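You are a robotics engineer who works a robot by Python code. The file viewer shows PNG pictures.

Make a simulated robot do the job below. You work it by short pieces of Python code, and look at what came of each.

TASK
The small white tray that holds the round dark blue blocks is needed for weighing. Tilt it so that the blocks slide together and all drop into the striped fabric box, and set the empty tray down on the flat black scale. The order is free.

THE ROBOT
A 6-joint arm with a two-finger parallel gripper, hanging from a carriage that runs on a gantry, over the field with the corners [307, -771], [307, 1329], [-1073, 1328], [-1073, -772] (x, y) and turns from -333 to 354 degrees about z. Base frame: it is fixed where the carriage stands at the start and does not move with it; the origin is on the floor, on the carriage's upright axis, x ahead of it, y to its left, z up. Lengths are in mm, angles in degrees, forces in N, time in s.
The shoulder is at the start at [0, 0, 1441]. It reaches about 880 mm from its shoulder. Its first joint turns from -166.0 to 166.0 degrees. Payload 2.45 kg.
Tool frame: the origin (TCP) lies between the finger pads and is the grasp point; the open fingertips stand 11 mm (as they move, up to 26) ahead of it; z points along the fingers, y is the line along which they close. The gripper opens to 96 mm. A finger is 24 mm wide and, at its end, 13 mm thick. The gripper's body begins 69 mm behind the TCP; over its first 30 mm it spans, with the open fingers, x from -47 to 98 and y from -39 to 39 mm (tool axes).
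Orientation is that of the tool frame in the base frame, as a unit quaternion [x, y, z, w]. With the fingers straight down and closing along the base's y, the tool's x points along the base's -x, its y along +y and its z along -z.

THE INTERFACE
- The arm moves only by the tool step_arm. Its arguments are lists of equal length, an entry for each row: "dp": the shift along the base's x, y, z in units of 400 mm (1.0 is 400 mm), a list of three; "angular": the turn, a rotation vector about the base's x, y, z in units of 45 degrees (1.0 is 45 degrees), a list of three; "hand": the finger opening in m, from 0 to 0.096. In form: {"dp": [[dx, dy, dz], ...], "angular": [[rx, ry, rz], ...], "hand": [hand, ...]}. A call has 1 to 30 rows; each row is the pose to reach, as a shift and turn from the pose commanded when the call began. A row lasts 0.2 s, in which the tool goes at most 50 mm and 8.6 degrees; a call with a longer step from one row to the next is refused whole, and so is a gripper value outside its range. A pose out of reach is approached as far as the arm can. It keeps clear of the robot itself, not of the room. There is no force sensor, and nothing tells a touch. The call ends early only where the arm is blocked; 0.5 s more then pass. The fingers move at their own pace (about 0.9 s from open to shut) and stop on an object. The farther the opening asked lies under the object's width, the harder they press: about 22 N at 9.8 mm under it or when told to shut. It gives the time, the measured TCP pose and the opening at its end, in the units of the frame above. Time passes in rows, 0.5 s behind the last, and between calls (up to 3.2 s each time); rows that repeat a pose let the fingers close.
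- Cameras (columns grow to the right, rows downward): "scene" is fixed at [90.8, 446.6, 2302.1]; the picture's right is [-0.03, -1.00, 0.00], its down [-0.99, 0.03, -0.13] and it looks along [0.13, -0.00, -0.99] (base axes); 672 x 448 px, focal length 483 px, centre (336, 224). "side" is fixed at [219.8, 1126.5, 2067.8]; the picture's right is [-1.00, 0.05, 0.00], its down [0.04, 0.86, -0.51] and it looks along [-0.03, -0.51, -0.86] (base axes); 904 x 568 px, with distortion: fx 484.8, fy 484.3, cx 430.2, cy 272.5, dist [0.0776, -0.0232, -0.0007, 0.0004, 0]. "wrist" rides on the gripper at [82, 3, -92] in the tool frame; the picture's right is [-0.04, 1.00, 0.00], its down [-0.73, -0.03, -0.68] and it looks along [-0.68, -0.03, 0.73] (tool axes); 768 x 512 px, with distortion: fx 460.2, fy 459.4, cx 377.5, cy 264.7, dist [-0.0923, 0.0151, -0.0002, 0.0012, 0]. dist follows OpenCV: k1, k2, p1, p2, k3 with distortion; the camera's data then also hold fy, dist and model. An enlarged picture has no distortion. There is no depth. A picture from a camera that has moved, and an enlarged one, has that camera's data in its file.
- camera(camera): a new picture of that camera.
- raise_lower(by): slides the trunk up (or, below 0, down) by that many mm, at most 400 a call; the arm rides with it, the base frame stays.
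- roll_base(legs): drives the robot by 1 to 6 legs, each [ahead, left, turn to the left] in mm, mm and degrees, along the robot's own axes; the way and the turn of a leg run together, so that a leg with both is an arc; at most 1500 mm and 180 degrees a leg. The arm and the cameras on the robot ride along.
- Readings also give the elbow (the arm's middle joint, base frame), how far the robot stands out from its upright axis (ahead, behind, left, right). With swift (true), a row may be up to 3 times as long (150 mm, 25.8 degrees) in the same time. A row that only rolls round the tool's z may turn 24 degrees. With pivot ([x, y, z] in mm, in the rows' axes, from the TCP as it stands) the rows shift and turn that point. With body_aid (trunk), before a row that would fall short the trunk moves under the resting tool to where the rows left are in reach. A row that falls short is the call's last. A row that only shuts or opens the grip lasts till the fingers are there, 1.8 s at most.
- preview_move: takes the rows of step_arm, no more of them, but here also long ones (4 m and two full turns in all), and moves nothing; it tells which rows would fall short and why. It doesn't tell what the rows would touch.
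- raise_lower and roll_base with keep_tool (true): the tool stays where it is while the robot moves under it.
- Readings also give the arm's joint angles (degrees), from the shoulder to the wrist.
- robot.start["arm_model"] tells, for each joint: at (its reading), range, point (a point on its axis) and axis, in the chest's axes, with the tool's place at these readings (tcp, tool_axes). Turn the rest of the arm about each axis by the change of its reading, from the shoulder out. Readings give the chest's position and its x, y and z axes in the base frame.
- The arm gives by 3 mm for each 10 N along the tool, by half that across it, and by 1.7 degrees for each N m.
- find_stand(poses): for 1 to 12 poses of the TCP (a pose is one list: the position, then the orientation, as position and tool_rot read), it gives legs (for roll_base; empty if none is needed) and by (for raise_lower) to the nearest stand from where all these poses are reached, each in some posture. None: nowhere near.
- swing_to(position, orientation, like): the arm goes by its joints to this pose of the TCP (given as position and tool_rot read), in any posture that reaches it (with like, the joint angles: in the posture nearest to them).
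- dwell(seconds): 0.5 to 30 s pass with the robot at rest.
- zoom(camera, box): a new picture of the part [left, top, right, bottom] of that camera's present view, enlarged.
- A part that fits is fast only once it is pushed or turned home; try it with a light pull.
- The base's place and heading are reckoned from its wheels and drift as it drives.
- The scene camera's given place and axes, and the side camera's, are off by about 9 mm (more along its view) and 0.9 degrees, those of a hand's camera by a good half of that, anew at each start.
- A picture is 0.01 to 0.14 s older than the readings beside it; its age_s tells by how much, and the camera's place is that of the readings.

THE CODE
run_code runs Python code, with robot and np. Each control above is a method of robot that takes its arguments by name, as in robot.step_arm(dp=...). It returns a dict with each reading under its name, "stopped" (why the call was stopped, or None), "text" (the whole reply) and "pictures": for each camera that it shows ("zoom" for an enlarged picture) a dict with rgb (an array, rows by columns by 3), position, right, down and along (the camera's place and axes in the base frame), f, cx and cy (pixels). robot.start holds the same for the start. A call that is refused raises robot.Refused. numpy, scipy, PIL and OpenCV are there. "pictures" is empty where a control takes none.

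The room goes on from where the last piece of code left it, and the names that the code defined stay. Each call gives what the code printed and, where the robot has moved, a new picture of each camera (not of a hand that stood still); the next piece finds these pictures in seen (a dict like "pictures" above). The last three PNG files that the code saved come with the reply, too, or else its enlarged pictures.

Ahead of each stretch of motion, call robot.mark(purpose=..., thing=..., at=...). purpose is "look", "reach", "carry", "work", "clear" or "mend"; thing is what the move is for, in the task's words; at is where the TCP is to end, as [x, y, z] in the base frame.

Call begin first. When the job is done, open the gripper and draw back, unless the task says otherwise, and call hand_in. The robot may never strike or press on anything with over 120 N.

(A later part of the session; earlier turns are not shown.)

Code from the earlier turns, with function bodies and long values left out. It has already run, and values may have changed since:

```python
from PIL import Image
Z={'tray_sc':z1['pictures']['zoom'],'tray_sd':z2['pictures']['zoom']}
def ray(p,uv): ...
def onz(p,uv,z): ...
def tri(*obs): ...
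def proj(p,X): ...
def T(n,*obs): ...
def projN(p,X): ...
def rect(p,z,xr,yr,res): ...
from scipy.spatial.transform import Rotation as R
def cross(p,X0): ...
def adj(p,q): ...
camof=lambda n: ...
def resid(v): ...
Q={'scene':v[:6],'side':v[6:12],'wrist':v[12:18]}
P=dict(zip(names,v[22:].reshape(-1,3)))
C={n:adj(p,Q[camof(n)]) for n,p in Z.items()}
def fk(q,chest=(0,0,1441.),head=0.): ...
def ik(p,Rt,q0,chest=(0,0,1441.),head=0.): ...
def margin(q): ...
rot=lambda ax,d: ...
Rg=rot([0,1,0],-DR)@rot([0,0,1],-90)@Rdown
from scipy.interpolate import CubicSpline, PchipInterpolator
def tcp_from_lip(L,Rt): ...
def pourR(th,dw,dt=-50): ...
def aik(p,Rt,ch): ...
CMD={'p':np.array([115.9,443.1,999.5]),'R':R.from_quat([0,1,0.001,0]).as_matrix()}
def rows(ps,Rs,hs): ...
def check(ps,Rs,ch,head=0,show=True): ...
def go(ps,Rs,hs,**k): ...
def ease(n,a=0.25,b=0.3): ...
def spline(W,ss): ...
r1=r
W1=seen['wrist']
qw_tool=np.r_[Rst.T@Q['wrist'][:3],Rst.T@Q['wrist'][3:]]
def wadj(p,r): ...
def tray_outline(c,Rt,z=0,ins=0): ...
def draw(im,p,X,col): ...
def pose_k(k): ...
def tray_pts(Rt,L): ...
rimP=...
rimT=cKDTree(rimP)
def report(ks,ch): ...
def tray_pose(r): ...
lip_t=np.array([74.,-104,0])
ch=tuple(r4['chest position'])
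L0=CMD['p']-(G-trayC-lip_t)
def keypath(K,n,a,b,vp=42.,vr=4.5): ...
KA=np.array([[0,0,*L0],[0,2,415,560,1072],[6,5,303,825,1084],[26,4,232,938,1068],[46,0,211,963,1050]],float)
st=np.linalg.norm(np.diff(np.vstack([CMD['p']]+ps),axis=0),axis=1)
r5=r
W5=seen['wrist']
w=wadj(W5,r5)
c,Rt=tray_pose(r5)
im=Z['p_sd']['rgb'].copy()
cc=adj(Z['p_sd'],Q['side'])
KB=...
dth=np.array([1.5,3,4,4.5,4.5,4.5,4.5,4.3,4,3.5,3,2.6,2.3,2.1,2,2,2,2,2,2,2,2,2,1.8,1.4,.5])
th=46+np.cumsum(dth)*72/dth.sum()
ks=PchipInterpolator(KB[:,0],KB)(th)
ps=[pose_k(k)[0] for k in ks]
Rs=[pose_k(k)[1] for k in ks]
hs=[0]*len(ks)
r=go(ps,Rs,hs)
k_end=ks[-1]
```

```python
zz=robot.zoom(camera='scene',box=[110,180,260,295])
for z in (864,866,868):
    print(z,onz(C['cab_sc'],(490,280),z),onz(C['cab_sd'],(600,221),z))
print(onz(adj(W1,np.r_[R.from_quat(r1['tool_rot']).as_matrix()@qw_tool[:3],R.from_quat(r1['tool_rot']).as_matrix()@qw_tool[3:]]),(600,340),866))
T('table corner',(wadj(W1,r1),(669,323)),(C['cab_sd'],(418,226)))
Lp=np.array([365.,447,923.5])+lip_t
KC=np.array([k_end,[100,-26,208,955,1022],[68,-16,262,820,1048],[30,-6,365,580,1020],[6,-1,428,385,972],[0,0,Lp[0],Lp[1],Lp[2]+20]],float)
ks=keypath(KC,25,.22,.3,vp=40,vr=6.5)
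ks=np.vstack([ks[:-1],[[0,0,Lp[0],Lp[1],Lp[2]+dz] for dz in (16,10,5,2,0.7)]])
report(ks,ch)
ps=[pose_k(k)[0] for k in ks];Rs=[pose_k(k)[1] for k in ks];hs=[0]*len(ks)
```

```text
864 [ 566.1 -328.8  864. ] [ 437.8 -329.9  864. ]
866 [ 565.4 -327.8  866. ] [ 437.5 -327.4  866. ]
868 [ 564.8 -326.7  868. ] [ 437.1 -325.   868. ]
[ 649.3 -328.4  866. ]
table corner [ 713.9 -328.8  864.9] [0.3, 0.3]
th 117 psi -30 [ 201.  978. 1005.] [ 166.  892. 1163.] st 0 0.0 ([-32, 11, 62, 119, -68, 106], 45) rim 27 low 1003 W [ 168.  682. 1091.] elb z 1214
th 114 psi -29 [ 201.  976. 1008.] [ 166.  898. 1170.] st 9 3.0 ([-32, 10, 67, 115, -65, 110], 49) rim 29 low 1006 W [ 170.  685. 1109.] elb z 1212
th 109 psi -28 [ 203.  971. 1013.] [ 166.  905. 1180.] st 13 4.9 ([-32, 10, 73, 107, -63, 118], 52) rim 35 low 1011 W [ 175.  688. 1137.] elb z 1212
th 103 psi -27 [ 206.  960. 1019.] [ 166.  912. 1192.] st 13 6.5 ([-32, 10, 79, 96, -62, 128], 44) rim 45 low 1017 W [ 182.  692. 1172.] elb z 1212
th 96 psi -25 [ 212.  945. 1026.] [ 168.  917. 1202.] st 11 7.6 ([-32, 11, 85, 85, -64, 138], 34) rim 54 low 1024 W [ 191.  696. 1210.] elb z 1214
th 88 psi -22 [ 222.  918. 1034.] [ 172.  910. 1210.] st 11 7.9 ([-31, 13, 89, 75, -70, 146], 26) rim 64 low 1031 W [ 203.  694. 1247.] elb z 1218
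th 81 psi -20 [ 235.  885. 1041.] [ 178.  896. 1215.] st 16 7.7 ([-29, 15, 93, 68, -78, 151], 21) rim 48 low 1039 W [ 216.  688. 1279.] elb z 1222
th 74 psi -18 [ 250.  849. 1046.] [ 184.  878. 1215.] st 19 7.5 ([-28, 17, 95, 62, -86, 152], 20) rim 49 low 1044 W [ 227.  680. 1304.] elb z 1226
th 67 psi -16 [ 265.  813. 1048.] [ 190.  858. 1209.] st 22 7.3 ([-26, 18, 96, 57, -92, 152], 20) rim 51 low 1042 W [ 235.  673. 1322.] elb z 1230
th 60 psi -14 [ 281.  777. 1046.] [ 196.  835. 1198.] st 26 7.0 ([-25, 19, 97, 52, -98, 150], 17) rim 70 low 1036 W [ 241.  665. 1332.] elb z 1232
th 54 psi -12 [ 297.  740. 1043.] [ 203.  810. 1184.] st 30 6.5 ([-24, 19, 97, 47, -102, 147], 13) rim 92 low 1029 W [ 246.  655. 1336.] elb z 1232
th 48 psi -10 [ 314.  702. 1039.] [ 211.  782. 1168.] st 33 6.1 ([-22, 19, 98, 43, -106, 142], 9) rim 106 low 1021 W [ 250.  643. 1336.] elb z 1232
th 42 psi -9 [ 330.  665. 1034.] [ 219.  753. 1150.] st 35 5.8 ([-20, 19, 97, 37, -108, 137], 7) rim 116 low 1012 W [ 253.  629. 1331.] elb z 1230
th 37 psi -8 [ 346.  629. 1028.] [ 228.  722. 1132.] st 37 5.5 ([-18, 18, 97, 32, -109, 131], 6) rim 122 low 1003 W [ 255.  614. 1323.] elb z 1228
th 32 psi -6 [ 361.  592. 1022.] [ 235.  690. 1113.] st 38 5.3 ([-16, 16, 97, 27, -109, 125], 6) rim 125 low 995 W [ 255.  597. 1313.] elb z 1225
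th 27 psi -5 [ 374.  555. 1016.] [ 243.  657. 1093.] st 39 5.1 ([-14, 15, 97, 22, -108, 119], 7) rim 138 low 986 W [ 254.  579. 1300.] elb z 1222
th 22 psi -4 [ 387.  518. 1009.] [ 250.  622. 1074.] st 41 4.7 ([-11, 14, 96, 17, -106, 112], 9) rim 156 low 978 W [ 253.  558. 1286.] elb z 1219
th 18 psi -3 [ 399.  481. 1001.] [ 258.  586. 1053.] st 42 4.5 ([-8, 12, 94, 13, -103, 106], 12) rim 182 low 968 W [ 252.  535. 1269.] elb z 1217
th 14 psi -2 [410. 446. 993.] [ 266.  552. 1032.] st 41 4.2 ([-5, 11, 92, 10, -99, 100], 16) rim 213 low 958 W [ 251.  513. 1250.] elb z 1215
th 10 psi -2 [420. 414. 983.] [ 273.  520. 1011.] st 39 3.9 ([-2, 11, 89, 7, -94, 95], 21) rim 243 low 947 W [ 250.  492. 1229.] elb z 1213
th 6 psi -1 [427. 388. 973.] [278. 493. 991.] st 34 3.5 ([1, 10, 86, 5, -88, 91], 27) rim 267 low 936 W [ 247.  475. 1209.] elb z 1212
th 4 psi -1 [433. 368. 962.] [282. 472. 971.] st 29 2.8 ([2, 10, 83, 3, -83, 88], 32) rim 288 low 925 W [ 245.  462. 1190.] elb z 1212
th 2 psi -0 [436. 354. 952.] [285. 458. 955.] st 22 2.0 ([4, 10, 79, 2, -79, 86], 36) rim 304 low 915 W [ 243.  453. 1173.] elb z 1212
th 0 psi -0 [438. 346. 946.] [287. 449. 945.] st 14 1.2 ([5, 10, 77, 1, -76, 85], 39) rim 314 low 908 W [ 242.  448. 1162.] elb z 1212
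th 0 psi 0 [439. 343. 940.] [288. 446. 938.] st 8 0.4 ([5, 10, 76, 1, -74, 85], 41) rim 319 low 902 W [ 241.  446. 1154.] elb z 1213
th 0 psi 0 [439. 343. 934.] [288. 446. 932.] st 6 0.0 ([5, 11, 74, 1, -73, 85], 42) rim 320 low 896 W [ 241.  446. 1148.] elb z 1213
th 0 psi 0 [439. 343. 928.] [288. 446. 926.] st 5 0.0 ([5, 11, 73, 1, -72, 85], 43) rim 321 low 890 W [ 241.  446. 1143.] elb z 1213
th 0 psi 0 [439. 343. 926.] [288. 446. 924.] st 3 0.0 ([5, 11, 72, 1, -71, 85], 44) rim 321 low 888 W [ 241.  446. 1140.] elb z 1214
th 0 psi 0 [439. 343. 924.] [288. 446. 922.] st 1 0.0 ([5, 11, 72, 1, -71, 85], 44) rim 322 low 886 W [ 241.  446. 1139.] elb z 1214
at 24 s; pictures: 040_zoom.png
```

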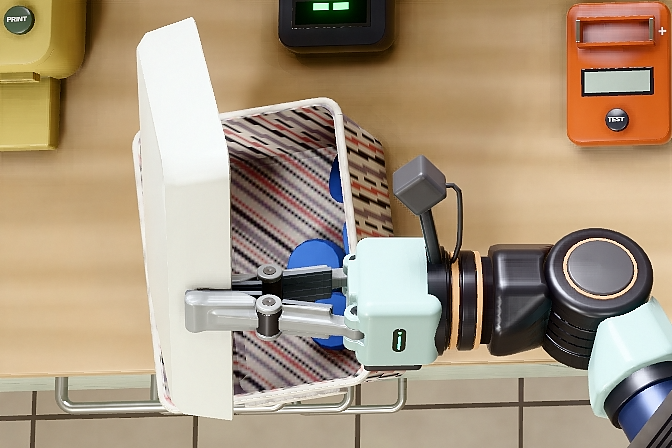

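```python
KC=np.array([k_end,[100,-26,208,955,1022],[68,-16,268,820,1044],[30,-6,380,580,1008],[6,-1,431,385,967],[0,0,Lp[0],Lp[1],Lp[2]+20]],float)
ks=keypath(KC,25,.22,.3,vp=40,vr=6.5)
ks=np.vstack([ks[:-1],[[0,0,Lp[0],Lp[1],Lp[2]+dz] for dz in (16,10,5,2,0.3)]])
ps=[pose_k(k)[0] for k in ks];Rs=[pose_k(k)[1] for k in ks];hs=[0]*len(ks)
m=min(margin(aik(p,Rm,ch)) for p,Rm in zip(ps,Rs));cl=min(rimT.query(tray_pts(*pose_k(k)[2:]))[0].min() for k in ks)
pv=robot.preview_move(**rows(ps,Rs,hs))['text'];print(m,cl,pv)
assert m>5 and cl>20 and 'every row' in pv
robot.mark(purpose='carry',thing='empty small white tray onto the flat black scale',at=ps[-1].tolist())
r=go(ps,Rs,hs);r7=r
```

```text
7.922793460251555 26.857474186201816 every row is in reach
time: 30.5
position: [288.6, 445.1, 923.2]
tool_rot: [0.702, 0.704, 0.074, 0.072]
width: 2.8
joint angles: [4.8, 11.2, 0.0, 71.3, 1.2, -70.7, 84.7]
elbow: [-51.6, 470.2, 1216.3]
joints allow a turn about the tool's z of: [80.0, -250.0]
trunk travel left (down, up): [-589.0, 13.0]
robot x, y, heading: [-154.1, 481.2, -0.4]
stands out: [465.0, 94.0, 124.0, 94.0]
chest position: [-156.9, 479.6, 1554.4]
chest axes: [[1.0, -0.0013, -0.0001], [0.0013, 1.0, 0.0], [0.0001, 0.0, 1.0]]
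at 31 s; pictures: scene, wrist, side
```

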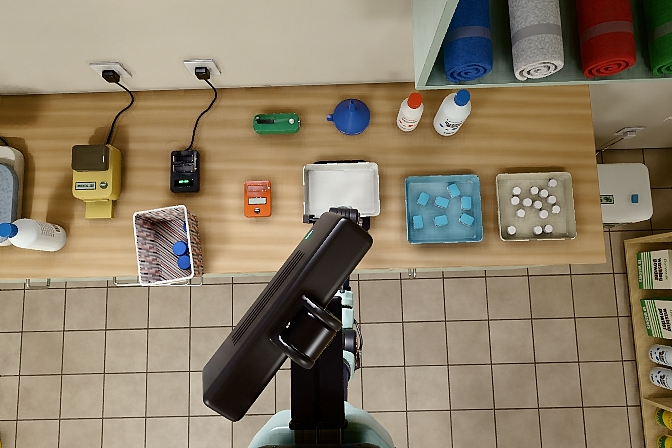

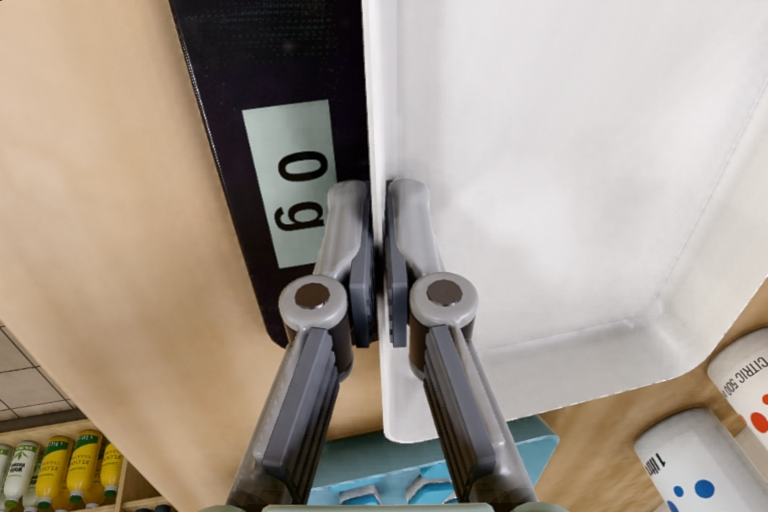

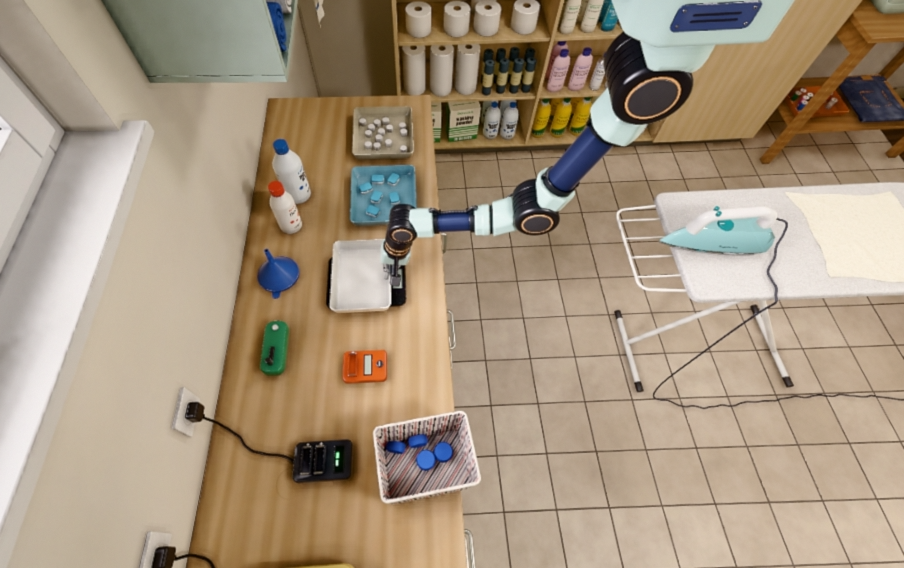

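```python
w=wadj(seen['wrist'],r7)
for z in (882,884,885.6,887):
    a,b,c=[onz(w,uv,z) for uv in [(242.5,110.5),(328.5,99.5),(279,268.5)]]
    print(z,a,b,c,np.linalg.norm(a-c),np.linalg.norm(a-b))
print(P['d4'],P['d1'],P['d3'],np.linalg.norm(P['d4']-P['d3']))
```

```text
882 [257.8 476.  882. ] [282.8 475.9 882. ] [257.4 413.7 882. ] 62.37142103717366 25.038114665622608
884 [258.  476.9 884. ] [282.6 476.8 884. ] [257.6 415.4 884. ] 61.42153685255593 24.65679724911955
885.6 [258.2 477.5 885.6] [282.5 477.4 885.6] [257.8 416.9 885.6] 60.661629504861665 24.351743315917016
887 [258.3 478.1 887. ] [282.4 478.  887. ] [257.9 418.1 887. ] 59.99671057562928 24.08482112436491
[257.6 477.4 885.7] [281.8 477.5 885.7] [257.6 417.2 885.6] 60.13341363068
at 31 s; pictures: none, as the robot has not moved
```

```python
p=CMD['p']+[0,0,-2.2]
r=go([p],[Rg],[0]);r8=r
```

```text
time: 31.0
position: [287.6, 443.6, 921.3]
tool_rot: [0.702, 0.704, 0.075, 0.072]
width: 2.8
joint angles: [5.0, 11.2, 0.0, 71.0, 1.3, -70.4, 84.5]
elbow: [-49.5, 470.3, 1213.8]
joints allow a turn about the tool's z of: [80.0, -250.0]
trunk travel left (down, up): [-589.0, 13.0]
robot x, y, heading: [-154.1, 481.2, -0.4]
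stands out: [465.0, 94.0, 124.0, 94.0]
chest position: [-156.9, 479.6, 1554.4]
chest axes: [[1.0, -0.0013, -0.0001], [0.0013, 1.0, -0.0001], [0.0001, 0.0001, 1.0]]
at 31 s; pictures: scene, wrist, side
```

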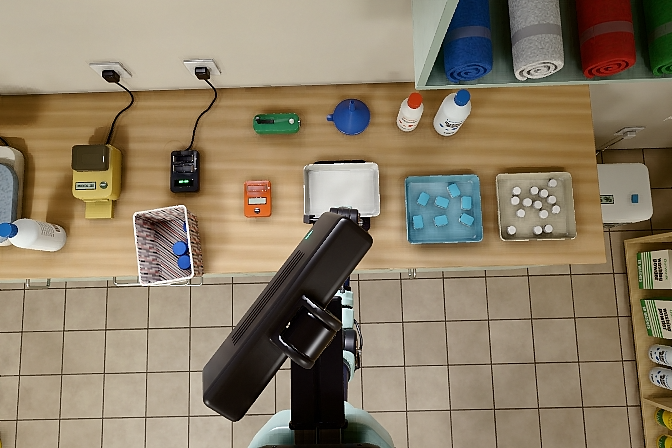

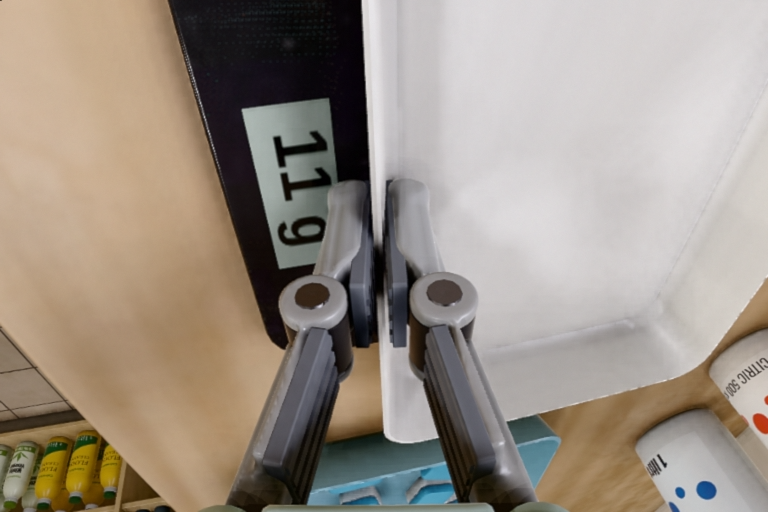

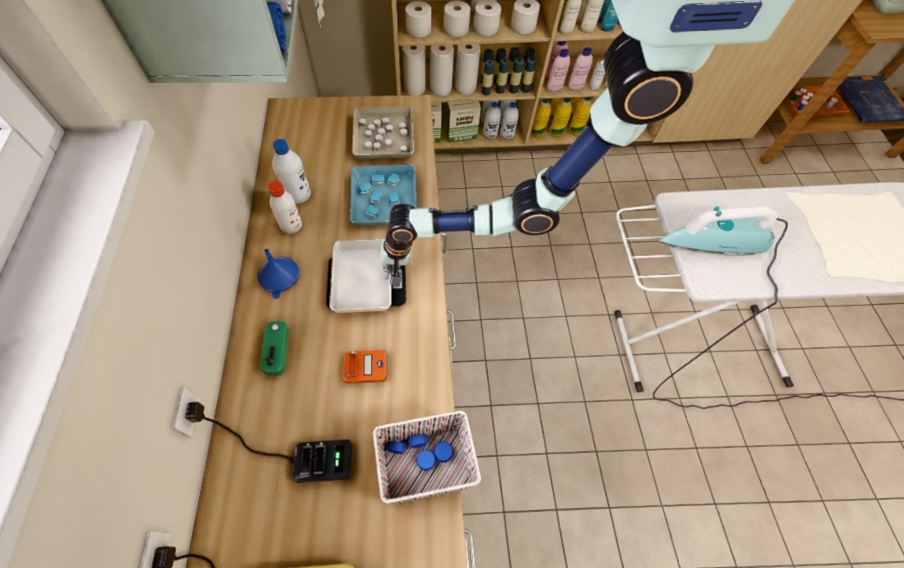

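```python
p0=CMD['p'].copy();ax=-Rg[:,2]
ss=ease(7,.35,.4)
ps=[p0,p0]+[p0+ax*130*s_+np.array([-15,0,0])*max(0,s_-.35)/.65 for s_ in ss]
hs=[26,26]+[26,26,36,60,84,96,96]
check(ps,[Rg]*len(ps),ch)
robot.mark(purpose='clear',thing='empty small white tray on the flat black scale',at=ps[-1].tolist())
r=go(ps,[Rg]*len(ps),hs);r9=r
```

```text
[288. 446. 920.] step 0 0.0 [  5.  11.  71.   1. -70.  85.] 45
[288. 446. 920.] step 0 0.0 [  5.  11.  71.   1. -70.  85.] 45
[286. 446. 927.] step 8 0.0 [  5.  10.  73.   1. -72.  85.] 43
[282. 446. 947.] step 21 0.0 [  5.   9.  79.   1. -76.  85.] 39
[275. 446. 972.] step 26 0.0 [  5.   7.  86.   1. -81.  85.] 34
[265. 446. 997.] step 27 0.0 [  5.   6.  93.   1. -86.  85.] 29
[ 255.  446. 1022.] step 26 0.0 [  5.   4.  99.   1. -91.  85.] 24
[ 248.  446. 1040.] step 20 0.0 [  5.   4. 103.   1. -95.  85.] 20
[ 245.  446. 1047.] step 7 0.0 [  5.   3. 105.   1. -96.  85.] 19
time: 33.7
position: [244.2, 445.3, 1047.6]
tool_rot: [0.702, 0.704, 0.075, 0.072]
width: 95.6
joint angles: [5.4, 3.5, 0.0, 104.7, 1.3, -96.4, 84.7]
elbow: [-100.5, 472.7, 1202.8]
joints allow a turn about the tool's z of: [80.0, -250.0]
trunk travel left (down, up): [-589.0, 13.0]
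robot x, y, heading: [-154.1, 481.2, -0.4]
stands out: [463.0, 94.0, 124.0, 94.0]
chest position: [-156.9, 479.6, 1554.4]
chest axes: [[1.0, -0.0013, 0.0], [0.0013, 1.0, 0.0], [0.0, 0.0, 1.0]]
at 34 s; pictures: scene, wrist, side
```

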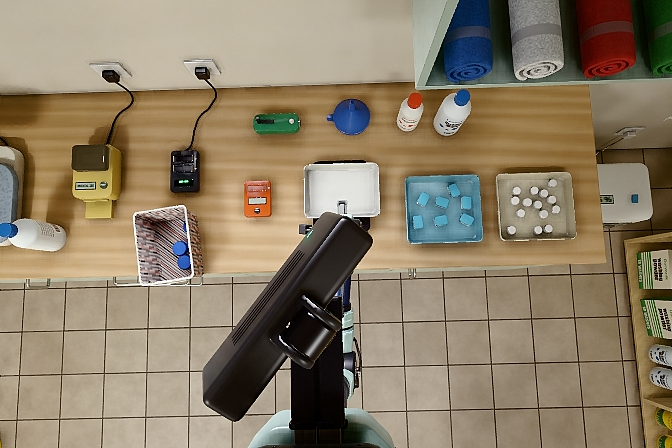

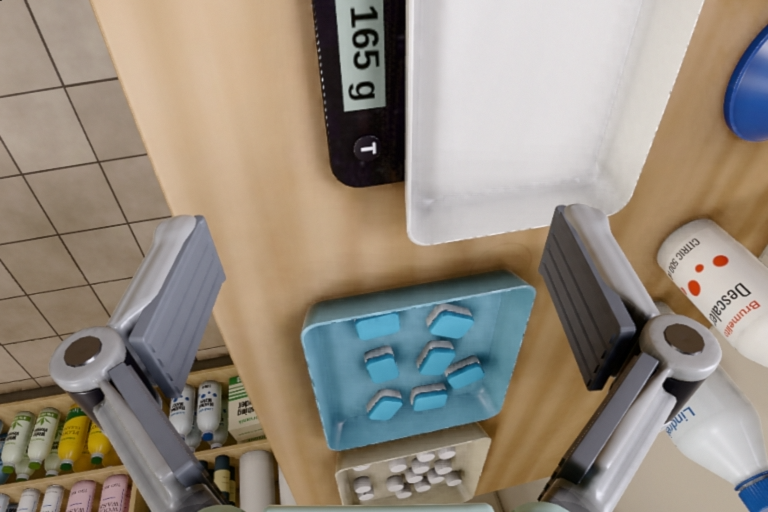

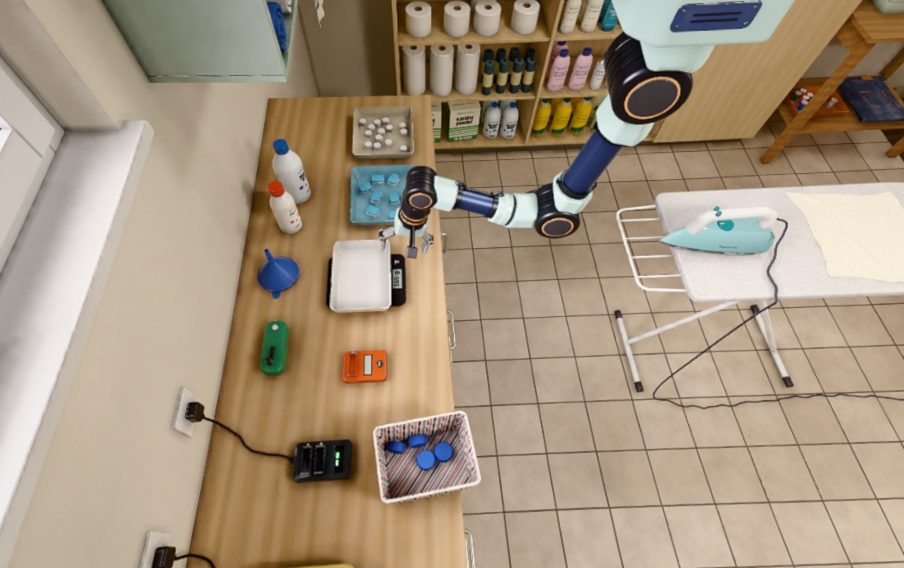

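```python
robot.zoom(camera='side',box=[350,400,510,515]);robot.zoom(camera='side',box=[305,225,445,325]);
```

```text
at 34 s; pictures: 048_zoom.png, 049_zoom.png
```

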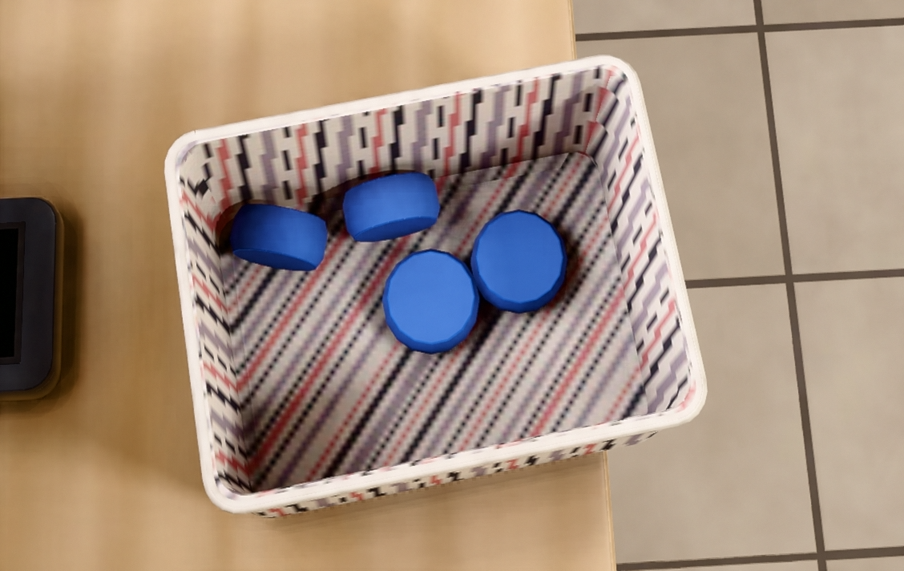

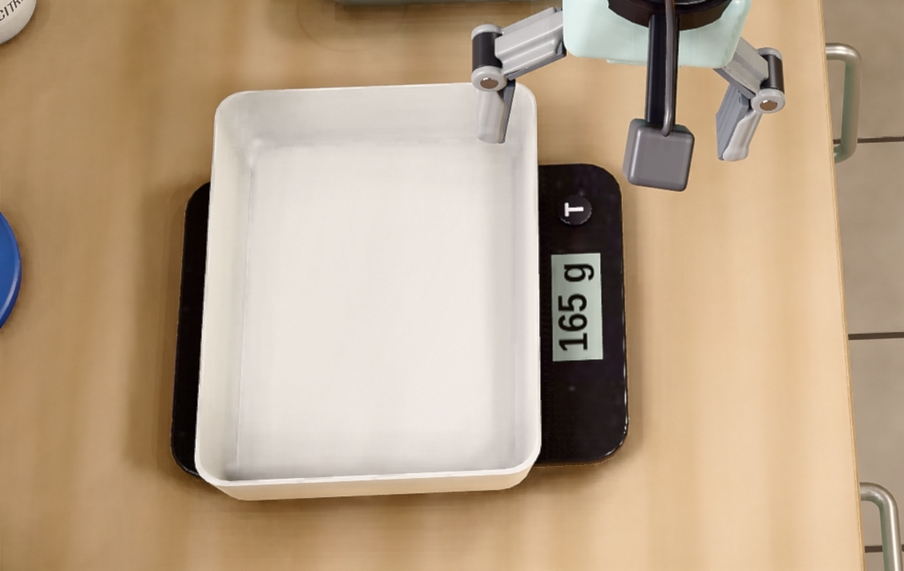

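Request:
hand_in()

```text
Handed in.
```

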